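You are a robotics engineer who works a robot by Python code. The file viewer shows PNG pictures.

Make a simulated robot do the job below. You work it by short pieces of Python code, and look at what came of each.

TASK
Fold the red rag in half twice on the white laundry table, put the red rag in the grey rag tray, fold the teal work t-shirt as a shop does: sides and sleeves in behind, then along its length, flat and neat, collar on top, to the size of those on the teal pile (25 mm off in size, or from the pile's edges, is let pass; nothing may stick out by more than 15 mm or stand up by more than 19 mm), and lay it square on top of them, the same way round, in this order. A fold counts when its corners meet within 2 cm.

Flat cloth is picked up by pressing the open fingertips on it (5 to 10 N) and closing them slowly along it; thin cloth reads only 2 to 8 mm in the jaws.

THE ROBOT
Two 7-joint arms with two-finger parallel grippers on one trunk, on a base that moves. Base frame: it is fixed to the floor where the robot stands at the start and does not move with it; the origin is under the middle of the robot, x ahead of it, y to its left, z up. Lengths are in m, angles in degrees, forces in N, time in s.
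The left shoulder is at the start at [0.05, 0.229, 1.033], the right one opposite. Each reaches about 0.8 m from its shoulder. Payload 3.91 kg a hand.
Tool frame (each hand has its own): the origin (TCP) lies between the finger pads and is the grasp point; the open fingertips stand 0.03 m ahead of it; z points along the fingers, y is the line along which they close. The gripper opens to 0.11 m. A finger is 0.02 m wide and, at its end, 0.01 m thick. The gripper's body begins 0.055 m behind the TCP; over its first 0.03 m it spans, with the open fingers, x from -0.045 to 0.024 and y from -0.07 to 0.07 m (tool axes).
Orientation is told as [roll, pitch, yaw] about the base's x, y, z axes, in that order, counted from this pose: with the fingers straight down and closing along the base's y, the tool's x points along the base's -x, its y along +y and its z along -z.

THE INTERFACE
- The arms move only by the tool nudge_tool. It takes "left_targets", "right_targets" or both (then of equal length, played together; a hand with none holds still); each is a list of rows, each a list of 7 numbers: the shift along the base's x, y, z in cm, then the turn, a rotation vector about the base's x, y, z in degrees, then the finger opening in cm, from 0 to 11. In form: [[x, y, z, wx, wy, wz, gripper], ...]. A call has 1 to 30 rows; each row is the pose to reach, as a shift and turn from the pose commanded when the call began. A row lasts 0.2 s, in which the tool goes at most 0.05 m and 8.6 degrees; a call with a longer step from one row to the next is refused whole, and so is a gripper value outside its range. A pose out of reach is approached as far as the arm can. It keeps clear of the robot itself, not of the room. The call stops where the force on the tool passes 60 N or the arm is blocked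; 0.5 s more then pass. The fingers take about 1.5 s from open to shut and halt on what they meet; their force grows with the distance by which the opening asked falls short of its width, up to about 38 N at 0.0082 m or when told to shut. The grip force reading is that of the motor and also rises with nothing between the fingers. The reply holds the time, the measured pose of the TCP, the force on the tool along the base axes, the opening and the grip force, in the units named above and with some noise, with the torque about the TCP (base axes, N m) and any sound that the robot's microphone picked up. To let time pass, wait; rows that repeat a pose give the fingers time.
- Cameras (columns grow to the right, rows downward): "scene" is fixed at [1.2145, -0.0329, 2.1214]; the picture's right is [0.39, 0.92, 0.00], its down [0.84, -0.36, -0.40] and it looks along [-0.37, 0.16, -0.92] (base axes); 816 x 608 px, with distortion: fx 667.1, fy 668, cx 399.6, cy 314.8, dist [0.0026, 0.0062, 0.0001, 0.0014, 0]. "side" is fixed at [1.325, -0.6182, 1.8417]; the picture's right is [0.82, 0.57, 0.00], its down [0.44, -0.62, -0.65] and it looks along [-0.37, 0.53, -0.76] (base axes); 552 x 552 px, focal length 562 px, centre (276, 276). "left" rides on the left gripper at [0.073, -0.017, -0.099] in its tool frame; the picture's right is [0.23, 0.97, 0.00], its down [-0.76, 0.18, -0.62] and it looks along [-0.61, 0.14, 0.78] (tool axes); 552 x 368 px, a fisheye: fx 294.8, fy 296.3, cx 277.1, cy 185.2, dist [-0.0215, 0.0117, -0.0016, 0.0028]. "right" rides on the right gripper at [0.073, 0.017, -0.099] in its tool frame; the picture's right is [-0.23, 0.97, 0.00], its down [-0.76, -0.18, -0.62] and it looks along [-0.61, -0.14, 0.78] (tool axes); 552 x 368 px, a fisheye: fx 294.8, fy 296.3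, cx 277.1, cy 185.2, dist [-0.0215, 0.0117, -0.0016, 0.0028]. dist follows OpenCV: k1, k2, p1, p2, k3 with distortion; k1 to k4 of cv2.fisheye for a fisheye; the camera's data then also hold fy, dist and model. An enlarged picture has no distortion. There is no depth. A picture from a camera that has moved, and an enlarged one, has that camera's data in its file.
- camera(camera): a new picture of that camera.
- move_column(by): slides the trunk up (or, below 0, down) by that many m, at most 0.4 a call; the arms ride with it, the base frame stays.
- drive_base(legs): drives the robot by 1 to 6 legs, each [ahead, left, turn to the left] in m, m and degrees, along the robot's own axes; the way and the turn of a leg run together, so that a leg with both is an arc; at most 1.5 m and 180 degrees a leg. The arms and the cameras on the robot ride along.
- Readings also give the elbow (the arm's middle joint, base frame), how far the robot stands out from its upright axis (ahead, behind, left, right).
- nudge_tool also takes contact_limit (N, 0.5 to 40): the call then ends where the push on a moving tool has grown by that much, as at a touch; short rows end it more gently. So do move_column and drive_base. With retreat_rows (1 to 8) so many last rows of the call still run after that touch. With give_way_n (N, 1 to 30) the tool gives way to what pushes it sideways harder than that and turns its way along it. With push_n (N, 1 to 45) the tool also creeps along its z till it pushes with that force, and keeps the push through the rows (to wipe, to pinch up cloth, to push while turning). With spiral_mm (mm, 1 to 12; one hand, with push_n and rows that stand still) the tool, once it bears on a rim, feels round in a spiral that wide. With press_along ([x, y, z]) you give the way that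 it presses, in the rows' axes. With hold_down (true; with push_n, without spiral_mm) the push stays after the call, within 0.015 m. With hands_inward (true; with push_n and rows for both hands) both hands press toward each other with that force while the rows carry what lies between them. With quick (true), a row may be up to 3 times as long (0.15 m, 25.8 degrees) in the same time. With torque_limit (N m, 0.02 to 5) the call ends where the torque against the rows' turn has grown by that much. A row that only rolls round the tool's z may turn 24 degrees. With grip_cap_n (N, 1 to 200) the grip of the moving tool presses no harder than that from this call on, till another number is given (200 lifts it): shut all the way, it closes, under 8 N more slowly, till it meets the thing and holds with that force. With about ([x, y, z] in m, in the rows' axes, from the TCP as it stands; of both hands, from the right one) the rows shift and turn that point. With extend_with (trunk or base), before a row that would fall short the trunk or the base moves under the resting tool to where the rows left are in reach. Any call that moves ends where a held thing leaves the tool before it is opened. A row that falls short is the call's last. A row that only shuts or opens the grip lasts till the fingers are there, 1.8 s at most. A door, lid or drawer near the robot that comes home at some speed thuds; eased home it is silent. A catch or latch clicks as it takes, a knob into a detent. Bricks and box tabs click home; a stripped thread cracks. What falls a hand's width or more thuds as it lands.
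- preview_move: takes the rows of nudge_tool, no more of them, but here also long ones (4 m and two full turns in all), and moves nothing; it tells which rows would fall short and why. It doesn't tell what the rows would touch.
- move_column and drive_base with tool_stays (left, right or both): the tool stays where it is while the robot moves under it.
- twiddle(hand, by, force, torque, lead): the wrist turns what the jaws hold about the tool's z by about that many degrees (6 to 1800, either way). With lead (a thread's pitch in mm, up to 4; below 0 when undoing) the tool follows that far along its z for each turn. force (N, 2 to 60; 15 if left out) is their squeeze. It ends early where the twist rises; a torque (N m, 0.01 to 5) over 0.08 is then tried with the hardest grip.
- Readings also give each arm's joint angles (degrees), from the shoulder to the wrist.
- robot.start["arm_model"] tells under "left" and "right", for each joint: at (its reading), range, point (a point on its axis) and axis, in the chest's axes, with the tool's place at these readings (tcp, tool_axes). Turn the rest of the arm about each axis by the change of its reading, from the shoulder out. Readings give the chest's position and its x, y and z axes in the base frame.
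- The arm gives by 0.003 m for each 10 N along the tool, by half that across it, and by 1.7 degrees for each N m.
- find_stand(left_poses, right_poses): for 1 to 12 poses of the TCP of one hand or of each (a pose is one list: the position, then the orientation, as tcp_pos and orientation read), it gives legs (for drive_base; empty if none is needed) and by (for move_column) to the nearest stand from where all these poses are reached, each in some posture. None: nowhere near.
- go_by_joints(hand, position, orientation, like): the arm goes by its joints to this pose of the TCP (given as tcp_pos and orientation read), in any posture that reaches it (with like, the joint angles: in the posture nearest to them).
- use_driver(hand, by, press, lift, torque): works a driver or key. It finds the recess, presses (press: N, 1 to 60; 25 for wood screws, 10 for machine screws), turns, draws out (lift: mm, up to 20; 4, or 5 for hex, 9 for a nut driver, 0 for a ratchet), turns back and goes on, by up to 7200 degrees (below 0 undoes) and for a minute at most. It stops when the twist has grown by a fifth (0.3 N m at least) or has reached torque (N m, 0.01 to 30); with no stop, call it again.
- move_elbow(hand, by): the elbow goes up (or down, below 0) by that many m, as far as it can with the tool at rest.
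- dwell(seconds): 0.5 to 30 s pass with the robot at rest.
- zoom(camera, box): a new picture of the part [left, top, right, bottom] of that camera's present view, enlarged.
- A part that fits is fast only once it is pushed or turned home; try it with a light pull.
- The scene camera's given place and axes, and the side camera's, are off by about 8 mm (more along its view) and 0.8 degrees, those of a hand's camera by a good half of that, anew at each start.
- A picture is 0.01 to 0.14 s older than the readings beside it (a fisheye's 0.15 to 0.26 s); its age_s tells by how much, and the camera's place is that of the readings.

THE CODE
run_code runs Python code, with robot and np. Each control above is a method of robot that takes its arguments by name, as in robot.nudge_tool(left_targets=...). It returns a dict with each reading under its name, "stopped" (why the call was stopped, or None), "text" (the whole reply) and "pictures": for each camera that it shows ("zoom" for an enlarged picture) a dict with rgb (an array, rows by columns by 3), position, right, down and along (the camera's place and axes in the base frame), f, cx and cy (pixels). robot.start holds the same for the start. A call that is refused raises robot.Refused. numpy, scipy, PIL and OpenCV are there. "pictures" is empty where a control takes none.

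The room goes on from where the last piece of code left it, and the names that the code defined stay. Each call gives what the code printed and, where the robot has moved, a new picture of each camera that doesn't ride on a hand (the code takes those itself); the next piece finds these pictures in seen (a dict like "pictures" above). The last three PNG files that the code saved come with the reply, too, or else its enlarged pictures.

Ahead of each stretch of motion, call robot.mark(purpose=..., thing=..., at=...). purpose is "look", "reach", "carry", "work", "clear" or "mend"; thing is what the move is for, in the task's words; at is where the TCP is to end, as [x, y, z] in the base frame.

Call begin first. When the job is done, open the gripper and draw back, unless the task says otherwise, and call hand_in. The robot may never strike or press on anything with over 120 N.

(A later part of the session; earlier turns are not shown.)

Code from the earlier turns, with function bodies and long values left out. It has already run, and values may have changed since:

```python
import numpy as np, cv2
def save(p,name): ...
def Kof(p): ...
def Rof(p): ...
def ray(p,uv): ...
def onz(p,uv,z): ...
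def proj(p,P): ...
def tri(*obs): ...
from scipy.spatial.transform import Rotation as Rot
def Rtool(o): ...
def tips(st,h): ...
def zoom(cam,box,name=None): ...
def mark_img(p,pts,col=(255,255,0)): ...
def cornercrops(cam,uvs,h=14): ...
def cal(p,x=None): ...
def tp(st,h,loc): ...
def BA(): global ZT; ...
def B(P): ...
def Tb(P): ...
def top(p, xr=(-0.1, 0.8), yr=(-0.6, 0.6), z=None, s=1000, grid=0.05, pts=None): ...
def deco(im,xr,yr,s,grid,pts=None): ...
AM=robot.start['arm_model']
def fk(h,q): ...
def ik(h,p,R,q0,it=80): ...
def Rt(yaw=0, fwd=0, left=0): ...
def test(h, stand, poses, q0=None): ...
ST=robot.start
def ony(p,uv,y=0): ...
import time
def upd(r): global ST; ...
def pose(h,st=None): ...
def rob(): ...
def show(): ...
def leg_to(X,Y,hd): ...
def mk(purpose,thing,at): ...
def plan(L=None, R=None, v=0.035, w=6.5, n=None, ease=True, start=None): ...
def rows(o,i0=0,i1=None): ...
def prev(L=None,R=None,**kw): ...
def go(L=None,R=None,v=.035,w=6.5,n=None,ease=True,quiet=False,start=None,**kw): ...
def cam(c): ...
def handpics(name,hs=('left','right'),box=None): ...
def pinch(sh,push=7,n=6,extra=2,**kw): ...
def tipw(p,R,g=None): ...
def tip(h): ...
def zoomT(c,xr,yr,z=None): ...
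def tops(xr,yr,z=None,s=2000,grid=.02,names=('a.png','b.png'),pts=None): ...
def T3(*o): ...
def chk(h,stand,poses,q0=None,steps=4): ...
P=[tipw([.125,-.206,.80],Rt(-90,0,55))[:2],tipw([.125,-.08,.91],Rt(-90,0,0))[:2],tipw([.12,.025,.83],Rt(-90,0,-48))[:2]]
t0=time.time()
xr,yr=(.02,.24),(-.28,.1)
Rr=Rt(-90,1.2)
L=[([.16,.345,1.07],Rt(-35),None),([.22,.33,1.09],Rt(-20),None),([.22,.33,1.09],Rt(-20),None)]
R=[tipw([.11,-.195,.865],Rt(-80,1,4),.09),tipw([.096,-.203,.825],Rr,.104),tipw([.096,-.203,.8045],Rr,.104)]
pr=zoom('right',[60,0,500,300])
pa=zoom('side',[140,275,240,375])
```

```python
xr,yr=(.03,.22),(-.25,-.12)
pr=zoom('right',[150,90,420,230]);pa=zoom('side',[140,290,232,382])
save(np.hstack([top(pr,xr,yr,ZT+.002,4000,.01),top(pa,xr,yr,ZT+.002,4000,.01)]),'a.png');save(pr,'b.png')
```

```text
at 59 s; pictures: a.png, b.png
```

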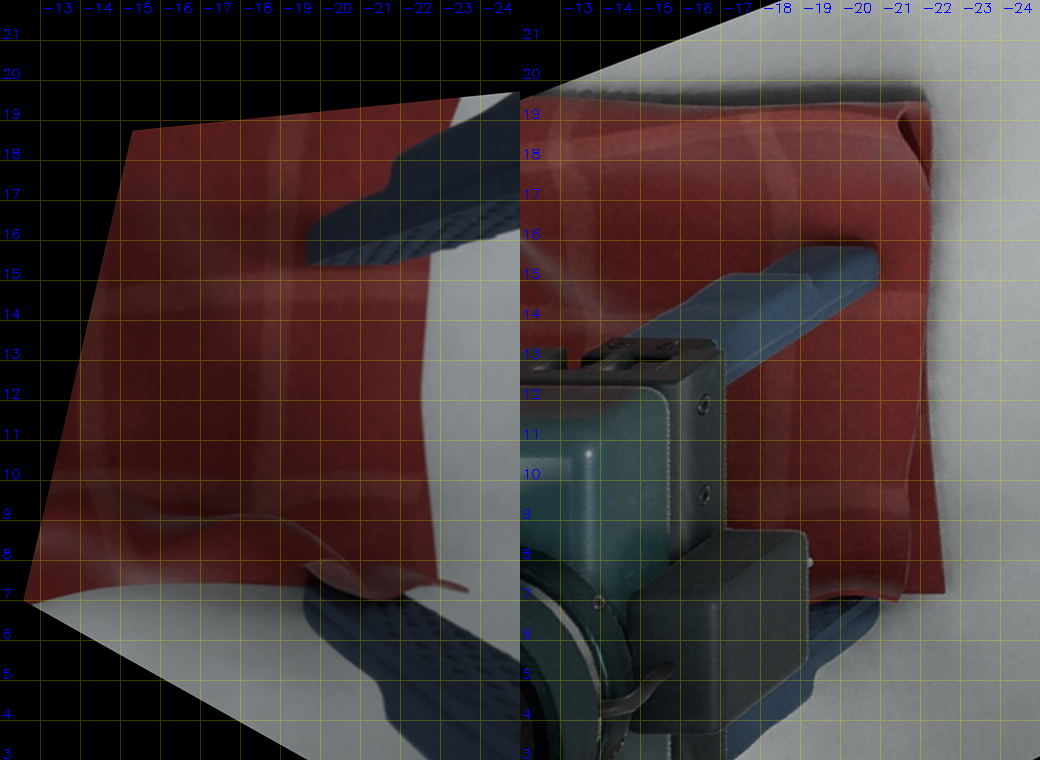

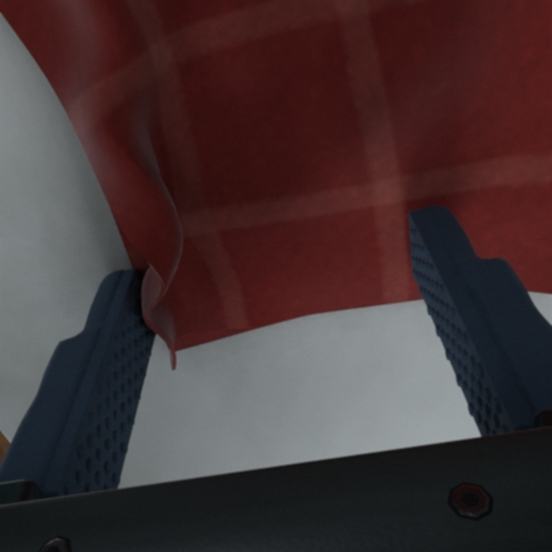

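```python
Ra=Rt(-90,-2.5)
go(None,[tipw([.111,-.203,.8030],Ra,.074),tipw([.1145,-.203,.8030],Ra,.067)],n=4,ease=False,quiet=True)
go(None,[tipw([.1145,-.203,.8002],Rr,.067)],n=2)
pr0=zoom('right',[150,90,420,230])
go(None,[tipw([.1245,-.203,.7995],Rr,.087)],n=6,ease=False)
pr=zoom('right',[150,90,420,230]);pa=zoom('side',[140,290,232,382])
save(np.hstack([top(pr0,xr,yr,ZT+.002,4000,.01),top(pr,xr,yr,ZT+.002,4000,.01),top(pa,xr,yr,ZT+.002,4000,.01)]),'a.png');save(pr,'b.png')
```

```text
t 61.0 stopped None robot [-0.283 -0.012 15.05   1.133]
  left [0.2202 0.3282 1.0909] z [-0.  0. -1.] y [0.34 0.94 0.  ] w 0.0855 F [-0.  -0.1  0.2] gf 0.0 elb [-0.07  0.4   1.25] [ 115   26 -108   62  113  -95   -1]
  right [ 0.1145 -0.2024  0.832 ] z [ 0.02 -0.   -1.  ] y [ 1.   -0.    0.02] w 0.0663 F [0.9 0.1 5.9] gf 0.2 elb [ 0.02 -0.46  1.14] [  97   70 -122  127 -105   68  -15]
t 62.5 stopped None robot [-0.283 -0.012 15.05   1.133]
  left [0.2197 0.3283 1.091 ] z [-0.  0. -1.] y [0.34 0.94 0.  ] w 0.0855 F [0.  0.1 0. ] gf 0.0 elb [-0.07  0.4   1.25] [ 115   26 -108   62  113  -95   -1]
  right [ 0.1227 -0.2025  0.8318] z [ 0.01  0.   -1.  ] y [1.   0.   0.01] w 0.0868 F [-3.4  0.3 12.8] gf 0.1 elb [ 0.02 -0.46  1.14] [  97   70 -122  125 -104   68  -17]
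at 63 s; pictures: scene, side, a.png, b.png
```

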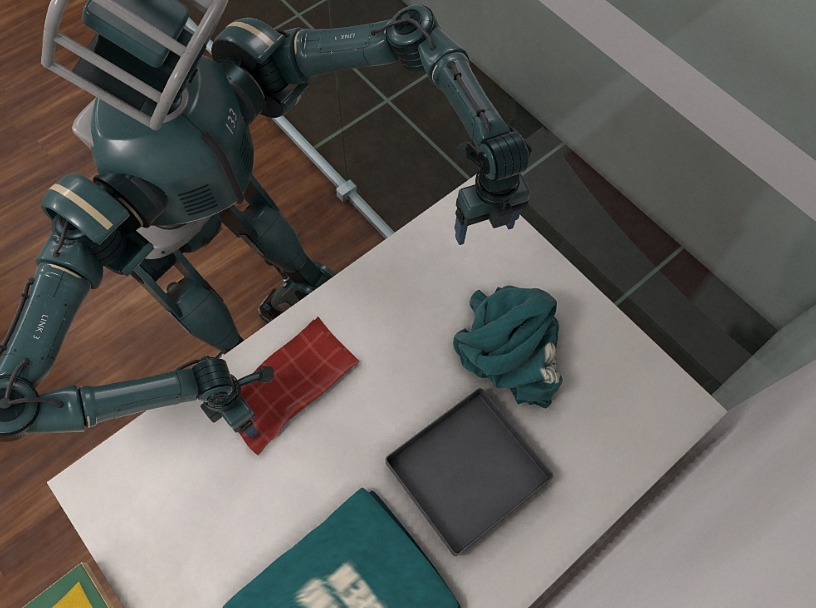

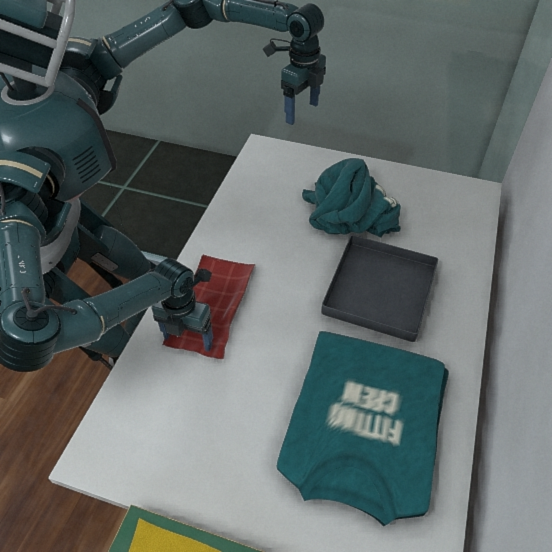

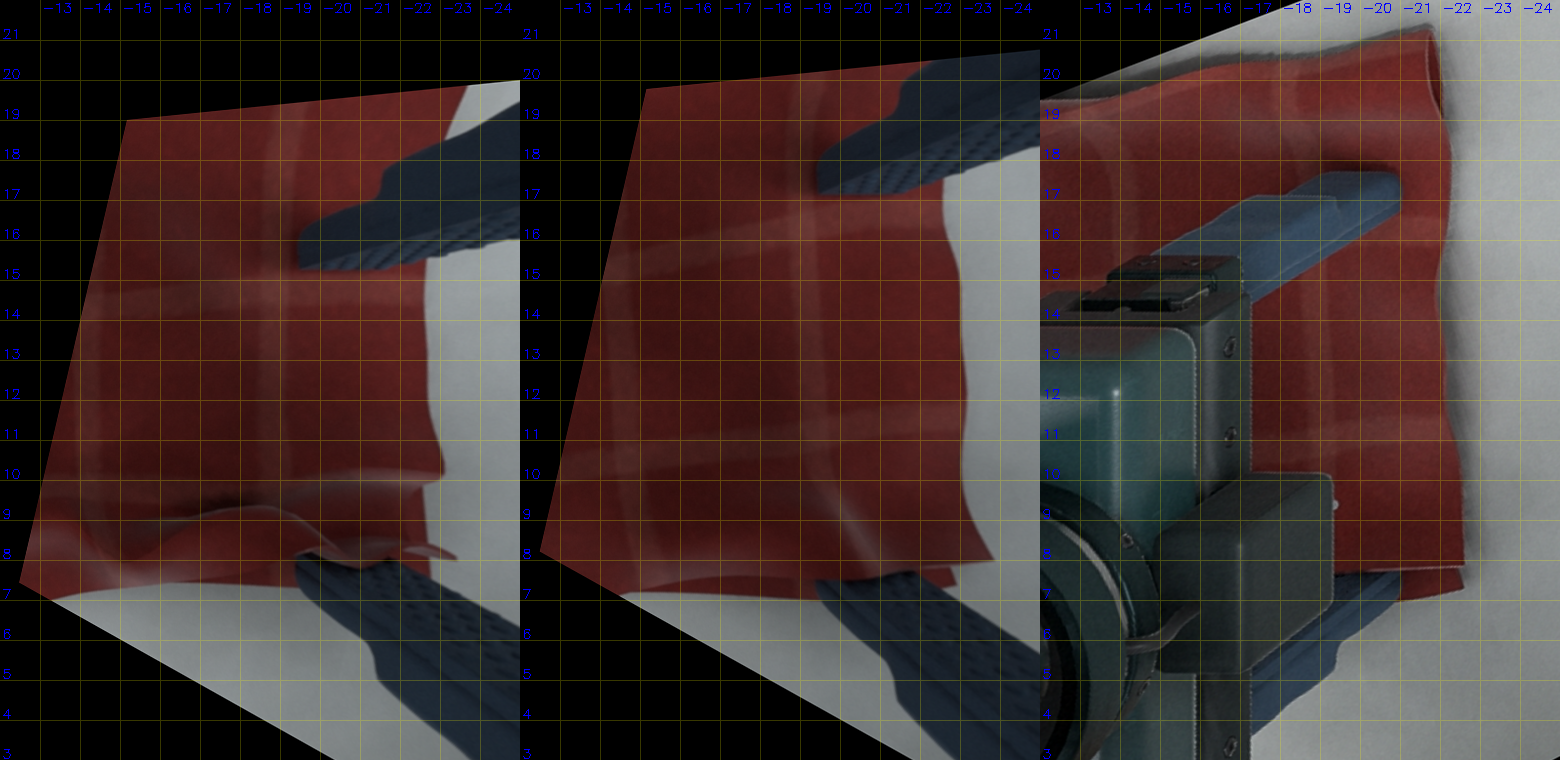

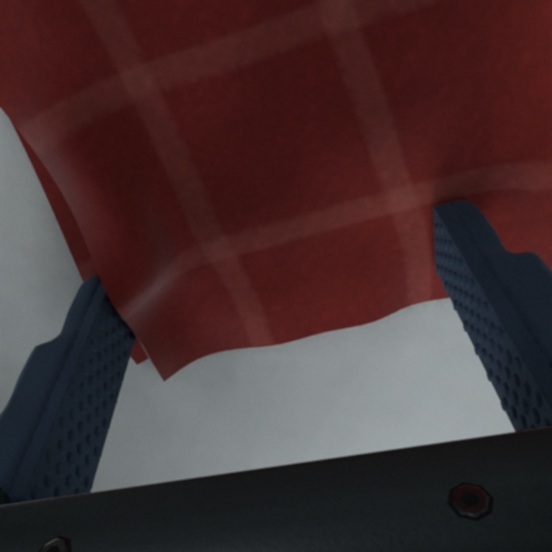

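```python
mk('reach','red rag',[.128,-.235,.85])
go(None,[tipw([.123,-.203,.815],Rr,.087),tipw([.126,-.21,.84],Rt(-90,0,22),.06),tipw([.13,-.212,.828],Rt(-90,0,52),.038)],v=.025)
xr,yr=(.03,.23),(-.26,.08)
pr=zoom('right',[130,30,440,260]);pa=zoom('side',[140,245,270,375]);save(np.hstack([pr['rgb'],pa['rgb']]),'b.png')
ps=tops(xr,yr,ZT+.003,3000,.01,names=('a.png',None));save(top(pr,xr,(-.26,-.1),ZT+.003,3000,.01),'c.png')
```

```text
t 65.1 stopped None robot [-0.283 -0.012 15.05   1.133]
  left [0.2205 0.3279 1.0912] z [-0.  0. -1.] y [0.34 0.94 0.  ] w 0.0855 F [-0.1  0.1  0. ] gf 0.0 elb [-0.07  0.4   1.25] [ 115   26 -108   62  113  -95   -2]
  right [ 0.1311 -0.2372  0.8413] z [ 0.01  0.79 -0.61] y [ 1.   -0.01  0.  ] w 0.038 F [-0.4  0.2 -0.1] gf 0.1 elb [-0.09 -0.52  1.12] [  91   92 -126  108  -35   44 -100]
at 65 s; pictures: scene, side, b.png, a.png, c.png
```

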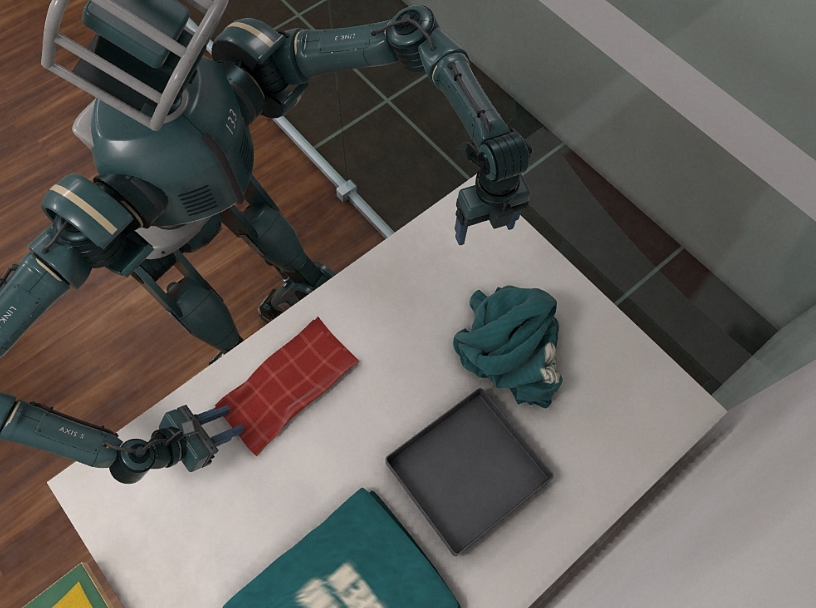

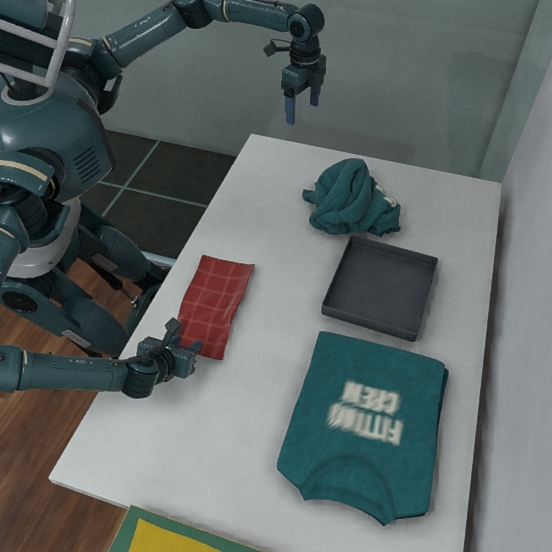

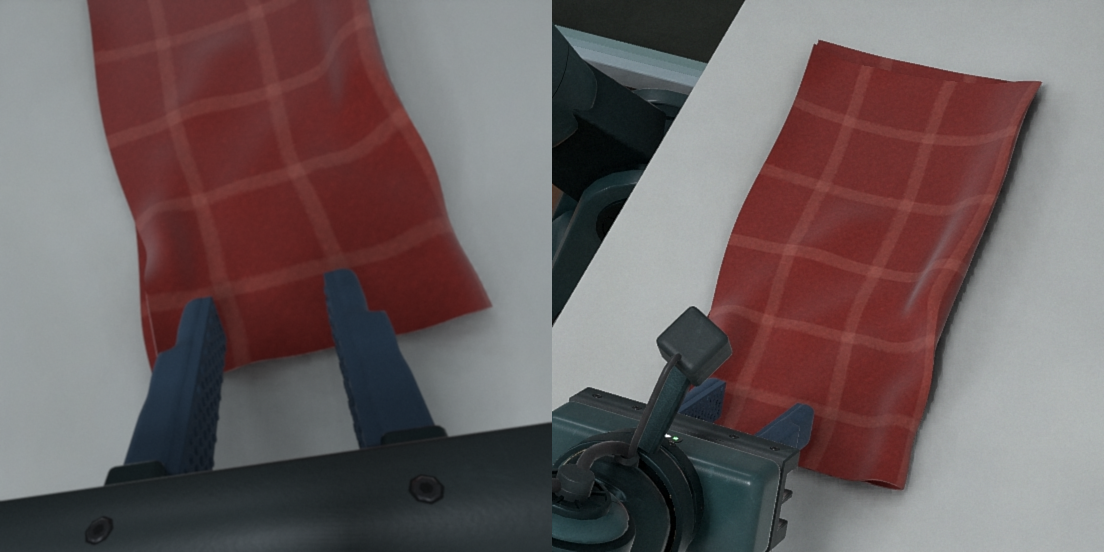

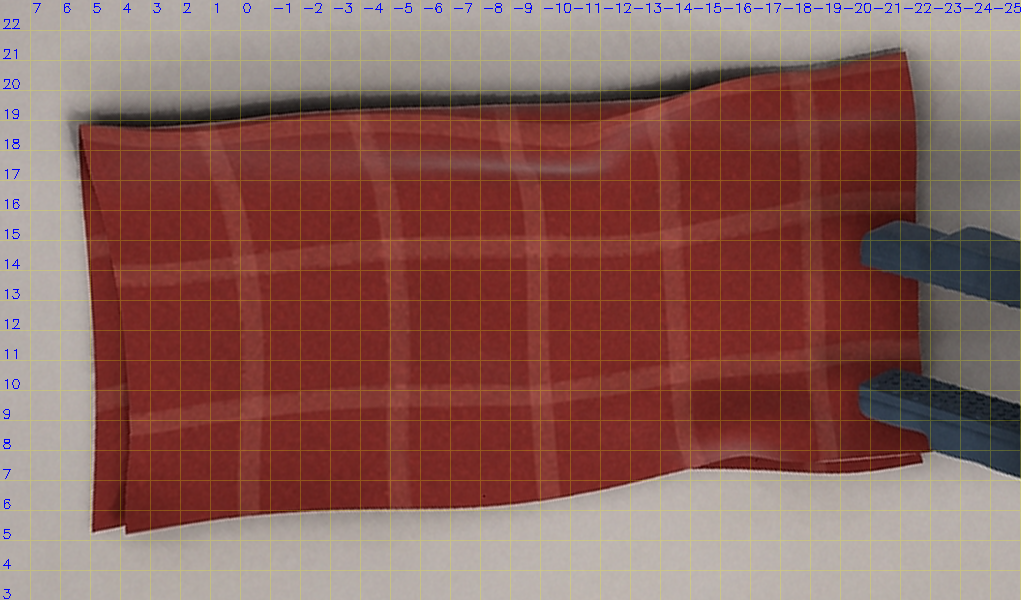

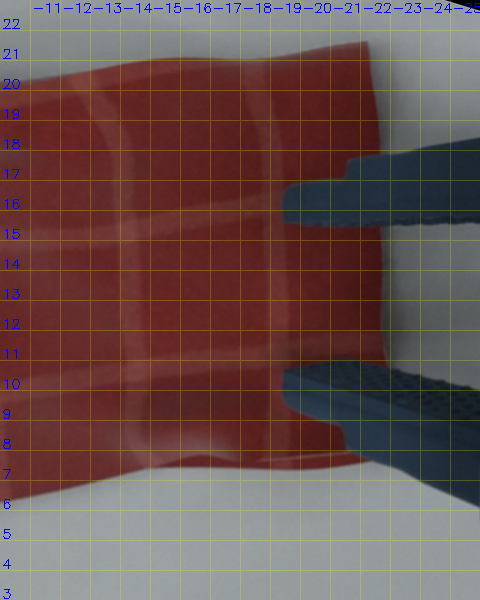

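```python
Rg=Rt(-90,0,52)
go(None,[tipw([.137,-.204,.8135],Rg,.036)],n=3)
r=upd(robot.nudge_tool(right_targets=[[0,0,0,0,0,0,3.6]]*4,push_n=7,press_along=[0,0,-1]));show()
mk('work','red rag',[.137,-.228,.828])
pinch({'right':[0,0,0]},press_along=[0,0,-1])
pr=zoom('right',[130,30,440,260]);pa=zoom('side',[140,275,260,395]);save(np.hstack([pr['rgb'],pa['rgb']]),'b.png');zoom('scene',[180,370,316,472],'a.png')
```

```text
t 66.3 stopped None robot [-0.283 -0.012 15.05   1.133]
  left [0.2206 0.328  1.0911] z [-0.  0. -1.] y [0.34 0.94 0.  ] w 0.0855 F [ 0.2  0.  -0.1] gf 0.1 elb [-0.07  0.4   1.25] [ 115   26 -108   62  113  -95   -2]
  right [ 0.1363 -0.2273  0.8329] z [ 0.    0.79 -0.62] y [1. 0. 0.] w 0.035 F [-0.8  0.2 -0.2] gf 0.1 elb [-0.07 -0.51  1.12] [  90   88 -126  107  -33   42 -102]
t 67.4 stopped None robot [-0.283 -0.012 15.05   1.133]
  left [0.2202 0.328  1.0912] z [-0.  0. -1.] y [0.34 0.94 0.  ] w 0.0855 F [0.1 0.2 0.2] gf 0.1 elb [-0.07  0.4   1.25] [ 115   26 -108   62  113  -95   -1]
  right [ 0.1367 -0.2277  0.8279] z [-0.    0.79 -0.61] y [ 1.  0. -0.] w 0.035 F [-0.6 -0.6  7.8] gf 0.3 elb [-0.07 -0.51  1.12] [  90   88 -127  106  -32   42 -103]
t 69.9 stopped None robot [-0.283 -0.012 15.05   1.133]
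  left [0.2202 0.3281 1.0912] z [-0.  0. -1.] y [0.34 0.94 0.  ] w 0.0855 F [-0.3 -0.  -0.1] gf 0.0 elb [-0.07  0.4   1.25] [ 115   26 -108   62  113  -95   -2]
  right [ 0.1364 -0.2272  0.8279] z [-0.    0.79 -0.61] y [1. 0. 0.] w 0.0026 F [-0.2  0.1  6.8] gf 38.3 elb [-0.07 -0.51  1.12] [  89   88 -126  106  -31   42 -104]
at 70 s; pictures: scene, side, b.png, a.png
```

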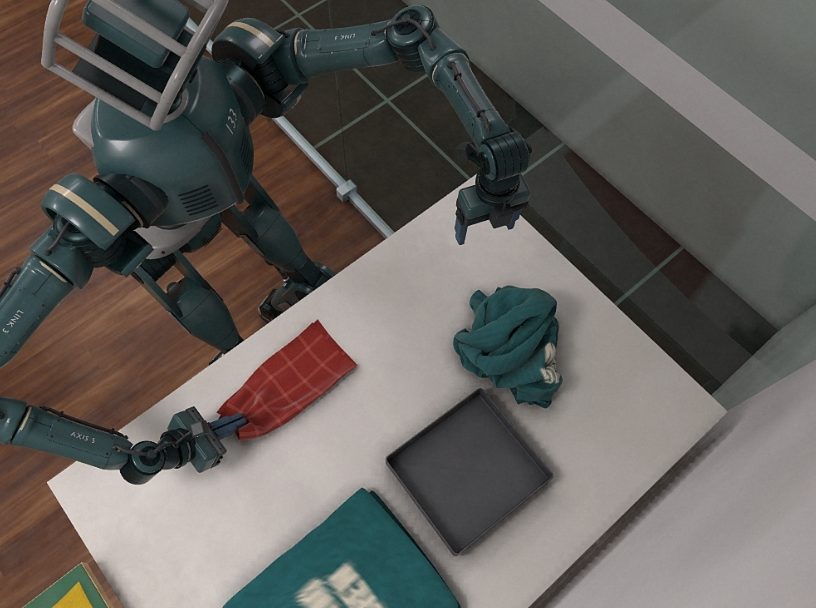

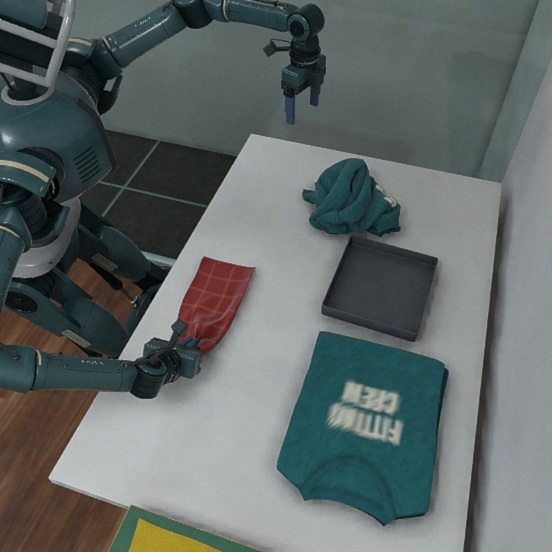

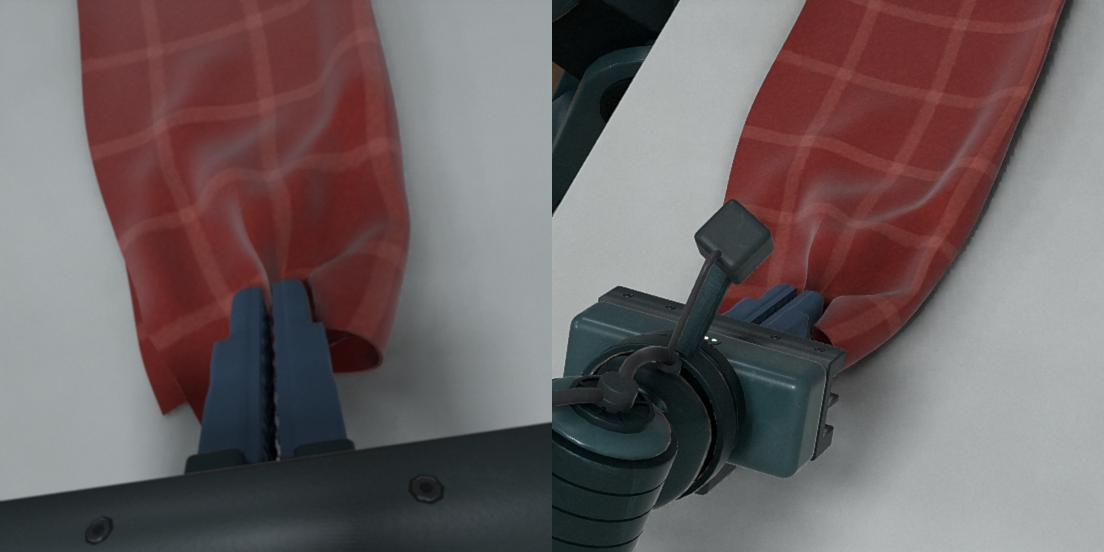

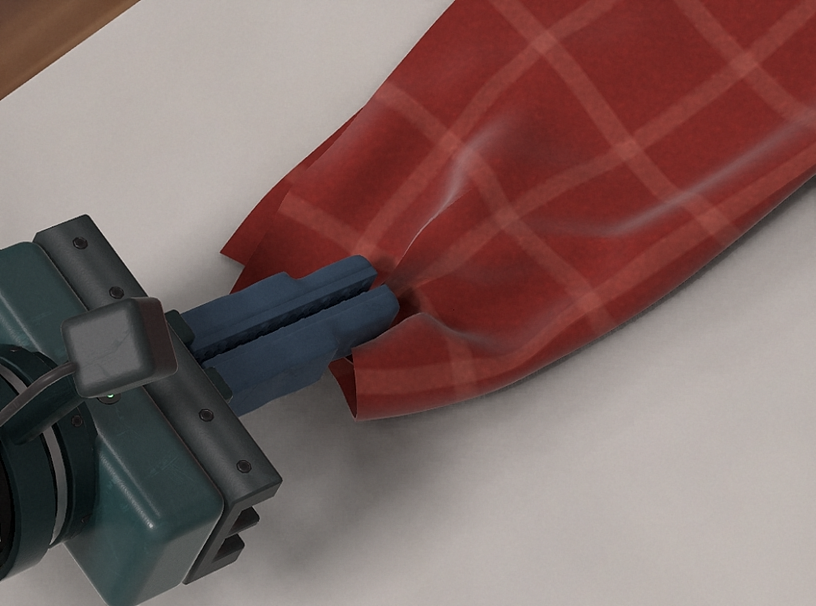

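```python
go(None,[tipw([.1364,-.20,.832],Rt(-90,0,42))],n=3)
pr=zoom('right',[130,30,440,260]);pa=zoom('side',[150,295,242,387]);save(np.hstack([pr['rgb'],pa['rgb']]),'b.png');zoom('scene',[180,370,316,472],'a.png');zoom('left',[0,60,200,260],'c.png')
```

```text
t 71.0 stopped None robot [-0.283 -0.012 15.05   1.133]
  left [0.2205 0.3279 1.0912] z [-0.  0. -1.] y [0.34 0.94 0.  ] w 0.0855 F [-0.2  0.2  0. ] gf 0.0 elb [-0.07  0.4   1.25] [ 115   26 -108   62  113  -95   -2]
  right [ 0.1367 -0.2204  0.8519] z [-0.01  0.66 -0.75] y [ 1.    0.   -0.01] w 0.0026 F [-0.2  0.3 -0.1] gf 38.9 elb [-0.08 -0.51  1.12] [  94   90 -122  114  -57   45  -75]
at 71 s; pictures: scene, side, b.png, a.png, c.png
```

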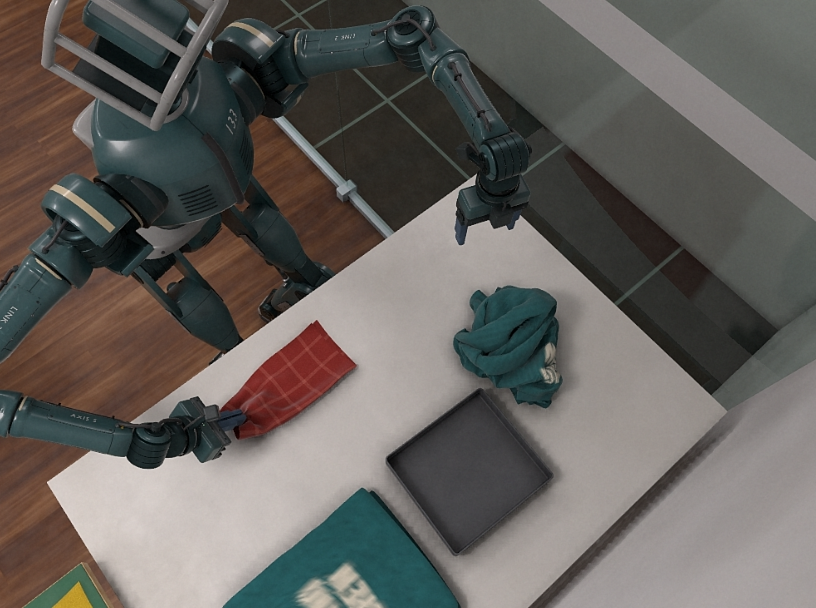

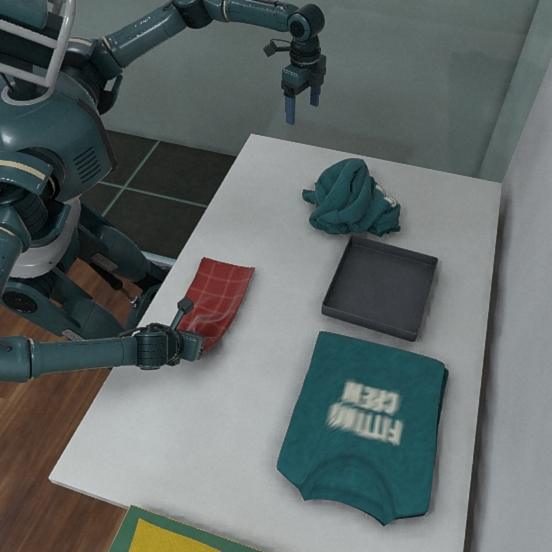

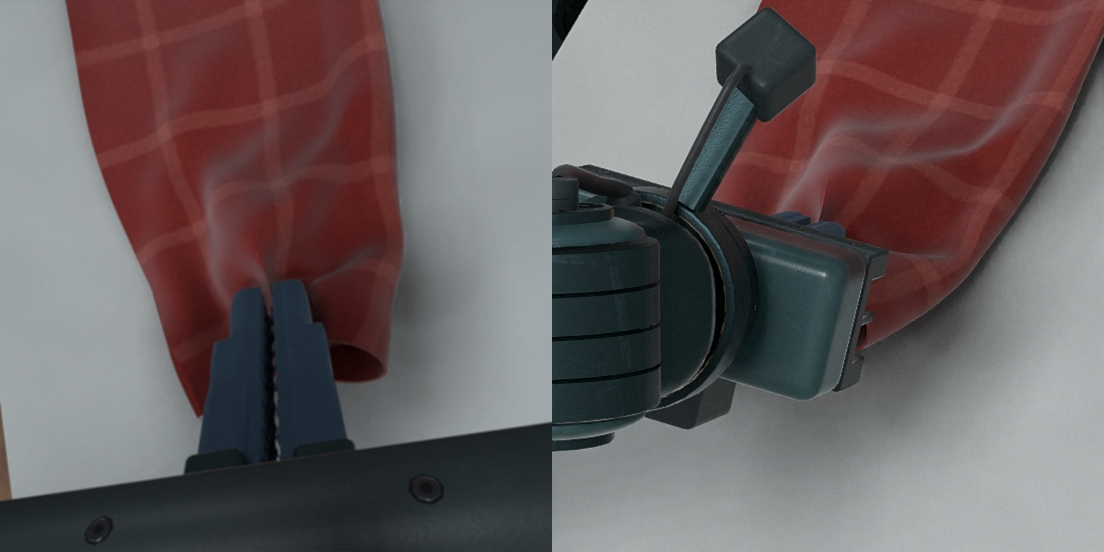

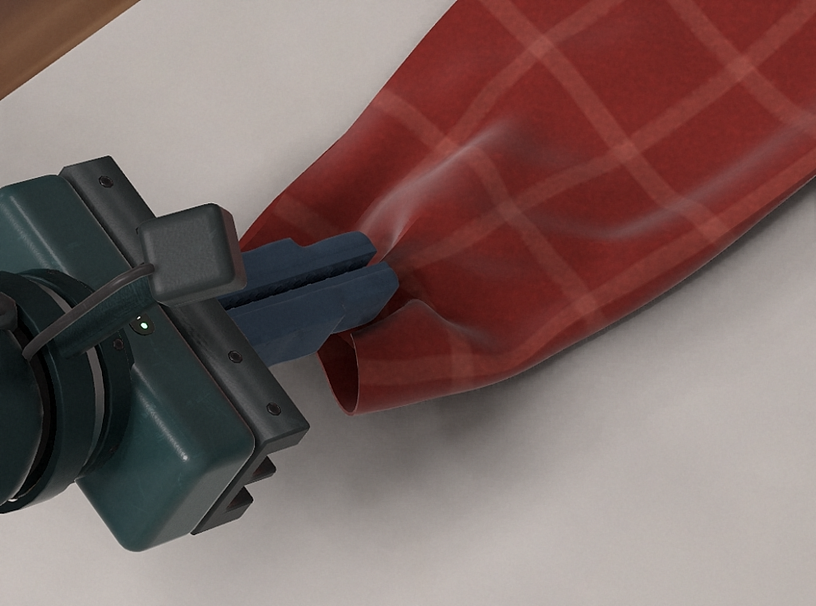

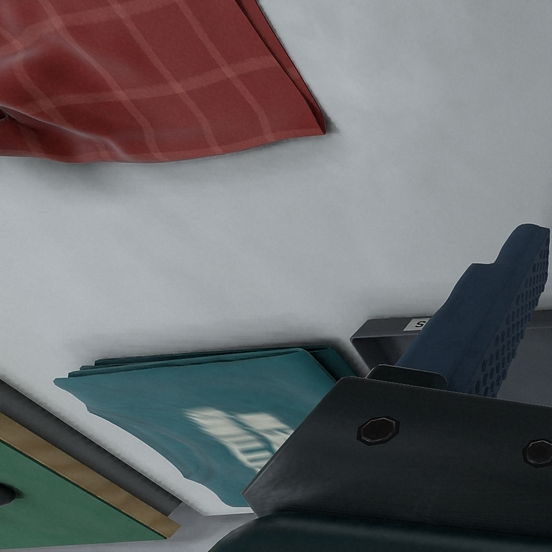

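```python
P=B([[.076,-.227,.80],[.074,-.19,.80]])
pr=zoom('right',[130,60,380,260]);pl=zoom('left',[0,20,110,130]);ps_=zoom('scene',[180,370,316,472])
save(np.hstack([mark_img(cal(pr),P),mark_img(cal(pl),P)]),'a.png');save(mark_img(cal(ps_),P),'b.png')
```

```text
at 71 s; pictures: a.png, b.png
```

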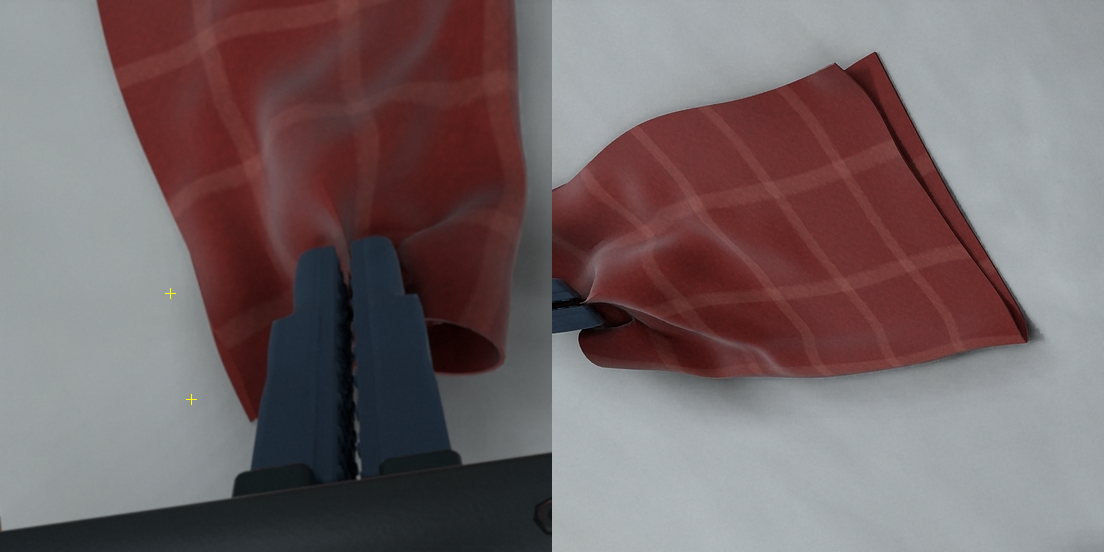

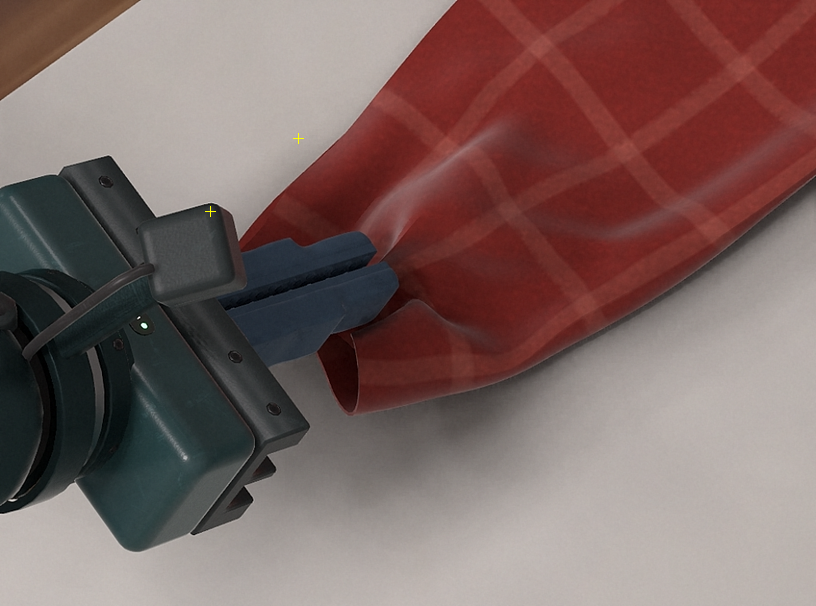

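```python
mk('work','red rag',[.125,-.06,.94])
P=[tipw([.135,-.17,.875],Rt(-90,0,18)),tipw([.131,-.12,.908],Rt(-90,0,-8)),tipw([.127,-.07,.908],Rt(-90,0,-28))]
prev(None,P);go(None,P,v=.025)
pr=zoom('right',[100,0,450,260]);pa=zoom('side',[150,230,280,360]);save(np.hstack([pr['rgb'],pa['rgb']]),'b.png');zoom('scene',[220,300,390,440],'a.png')
```

```text
13 rows; every row is in reach
t 74.2 stopped None robot [-0.283 -0.012 15.05   1.133]
  left [0.2206 0.3277 1.0912] z [-0.  0. -1.] y [0.34 0.94 0.  ] w 0.0855 F [ 0.1 -0.2 -0.1] gf 0.1 elb [-0.07  0.4   1.25] [ 115   26 -108   62  113  -95   -2]
  right [ 0.1271 -0.0558  0.9341] z [ 0.01 -0.46 -0.89] y [1.   0.01 0.  ] w 0.0026 F [-0.1 -0.2  0. ] gf 37.4 elb [ 0.13 -0.25  1.2 ] [ 104   24 -112  108  -80   99    4]
at 75 s; pictures: scene, side, b.png, a.png
```

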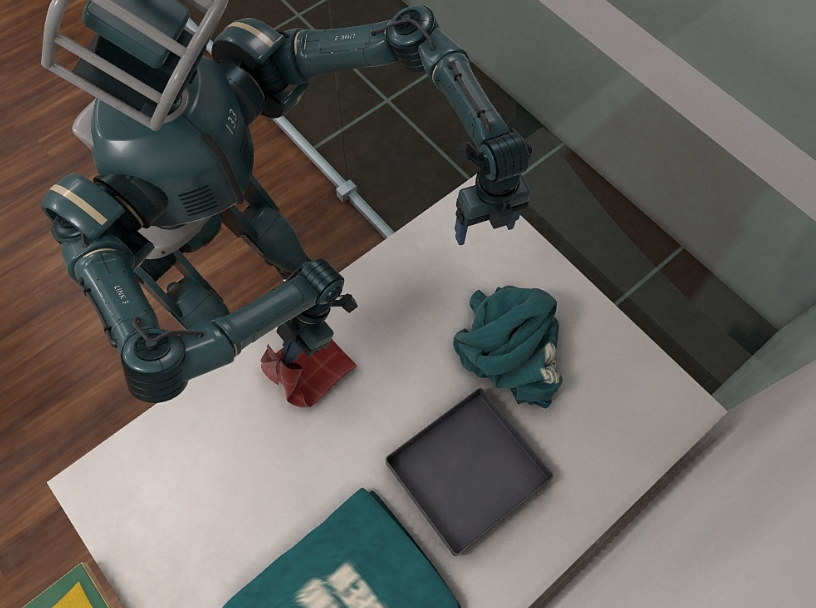

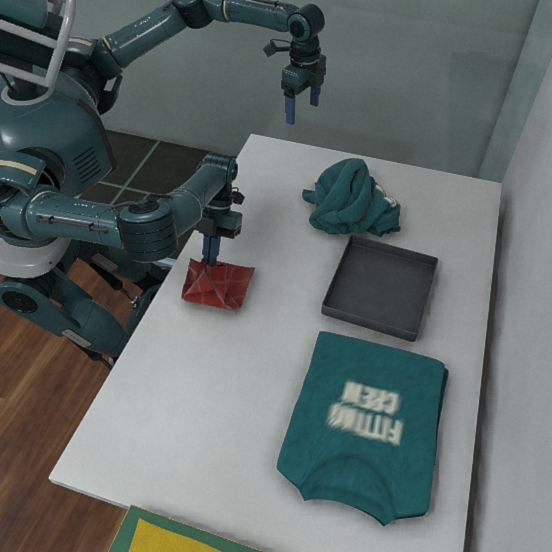

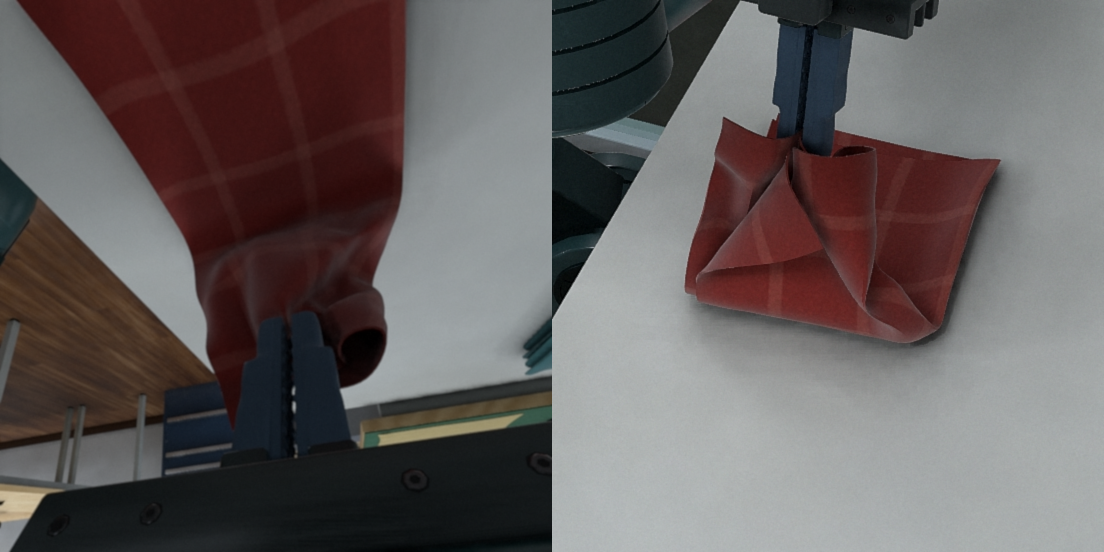

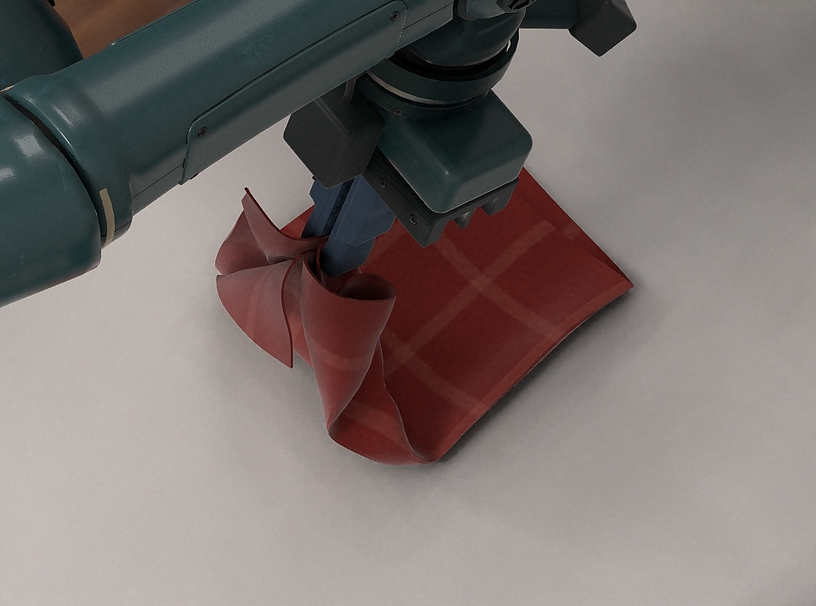

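```python
P=[tipw([.121,-.035,.88],Rt(-90,0,-42)),tipw([.116,-.012,.845],Rt(-90,0,-48))]
prev(None,P);go(None,P,v=.02)
xr,yr=(.02,.23),(-.16,.08)
pa=zoom('side',[160,230,270,340]);save(pa,'b.png');ps=tops(xr,yr,ZT+.01,3000,.01,names=('a.png','c.png'))
```

```text
5 rows; every row is in reach
t 76.6 stopped None robot [-0.283 -0.012 15.05   1.134]
  left [0.2205 0.3279 1.091 ] z [-0.  0. -1.] y [0.34 0.94 0.  ] w 0.0855 F [0.1 0.1 0. ] gf 0.1 elb [-0.07  0.41  1.25] [ 115   26 -108   62  113  -95   -1]
  right [0.1155 0.0107 0.8652] z [-0.   -0.74 -0.67] y [ 1. -0. -0.] w 0.0026 F [-0.2 -0.2  0. ] gf 37.9 elb [ 0.11 -0.11  1.15] [  94   -3 -123   81  -75  106    4]
at 77 s; pictures: scene, side, b.png, a.png, c.png
```

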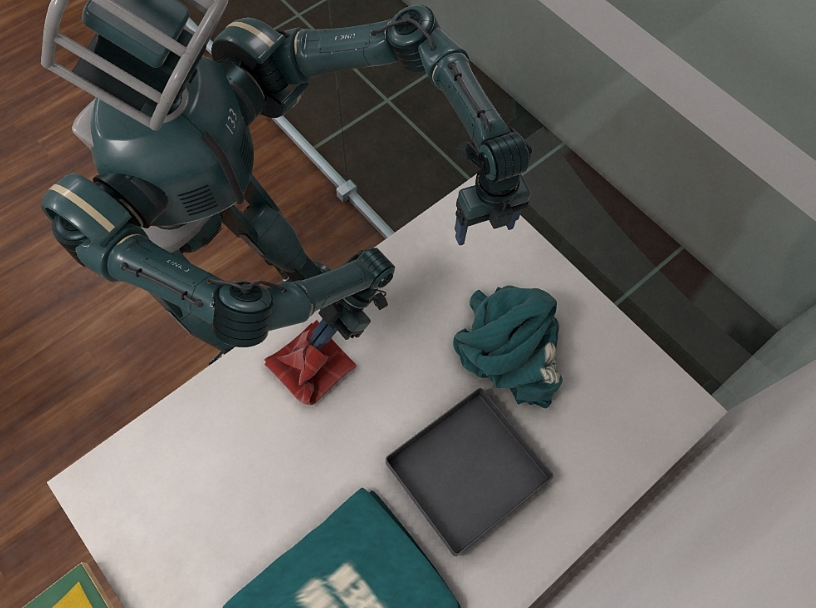

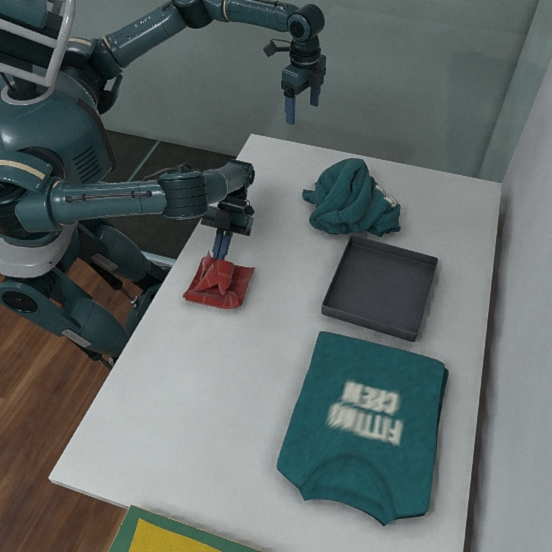

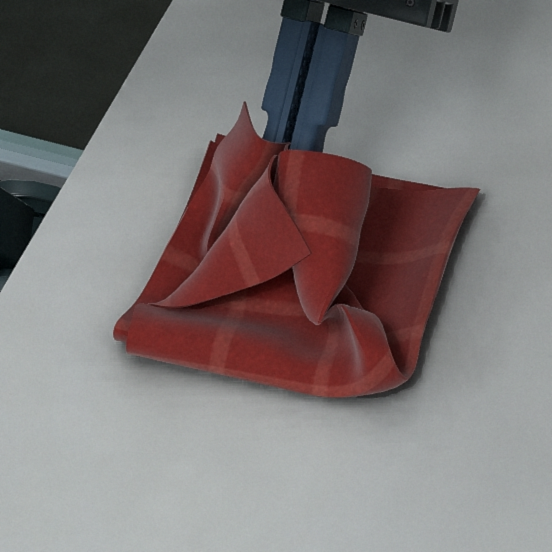

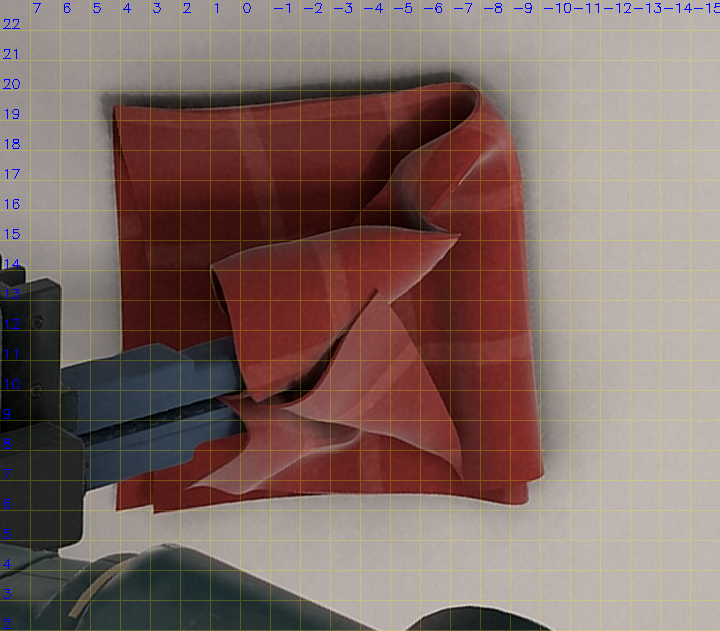

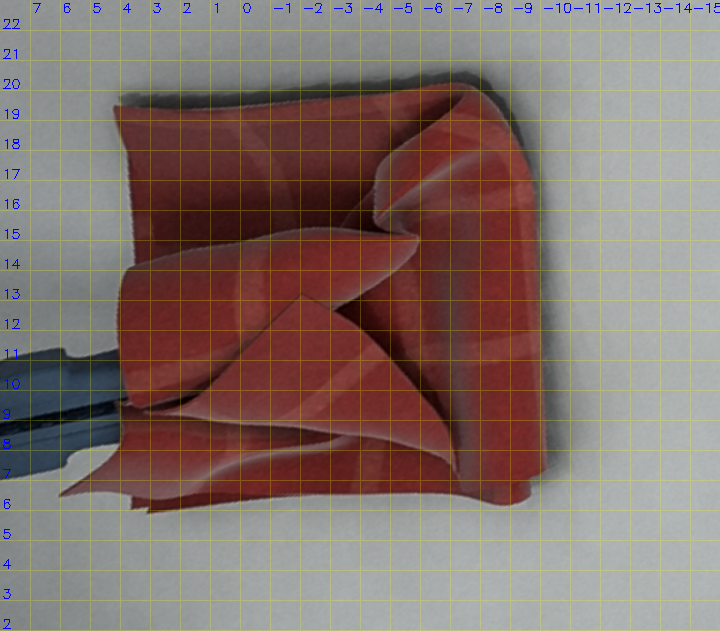

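```python
Rr=Rt(-90,0,-49)
go(None,[tipw([.12,.002,.832],Rr)],n=3,quiet=True)
mk('clear','red rag',[.12,.07,.9])
go(None,[tipw([.124,.002,.830],Rr,.05),tipw([.128,.006,.829],Rr,.10),tipw([.128,.045,.835],Rt(-90,0,-45),.10),tipw([.128,.065,.88],Rt(-90,0,-25),.10)],v=.02)
pa=zoom('side',[160,230,270,340]);pr=zoom('right',[100,0,450,260]);save(np.hstack([pa['rgb'],pr['rgb']]),'b.png');ps=tops(xr,yr,ZT+.01,3000,.01,names=('a.png','c.png'))
```

```text
t 81.4 stopped None robot [-0.283 -0.012 15.05   1.134]
  left [0.2205 0.3281 1.091 ] z [-0.  0. -1.] y [0.34 0.94 0.  ] w 0.0855 F [ 0.2  0.1 -0.2] gf 0.0 elb [-0.07  0.41  1.25] [ 115   26 -108   62  113  -95   -1]
  right [0.1282 0.0784 0.9074] z [-0.   -0.42 -0.91] y [ 1.  0. -0.] w 0.0997 F [-0.  -0.1 -0.1] gf 0.0 elb [ 0.12 -0.13  1.18] [  99    1 -112   82  -76   95    2]
at 81 s; pictures: scene, side, b.png, a.png, c.png
```

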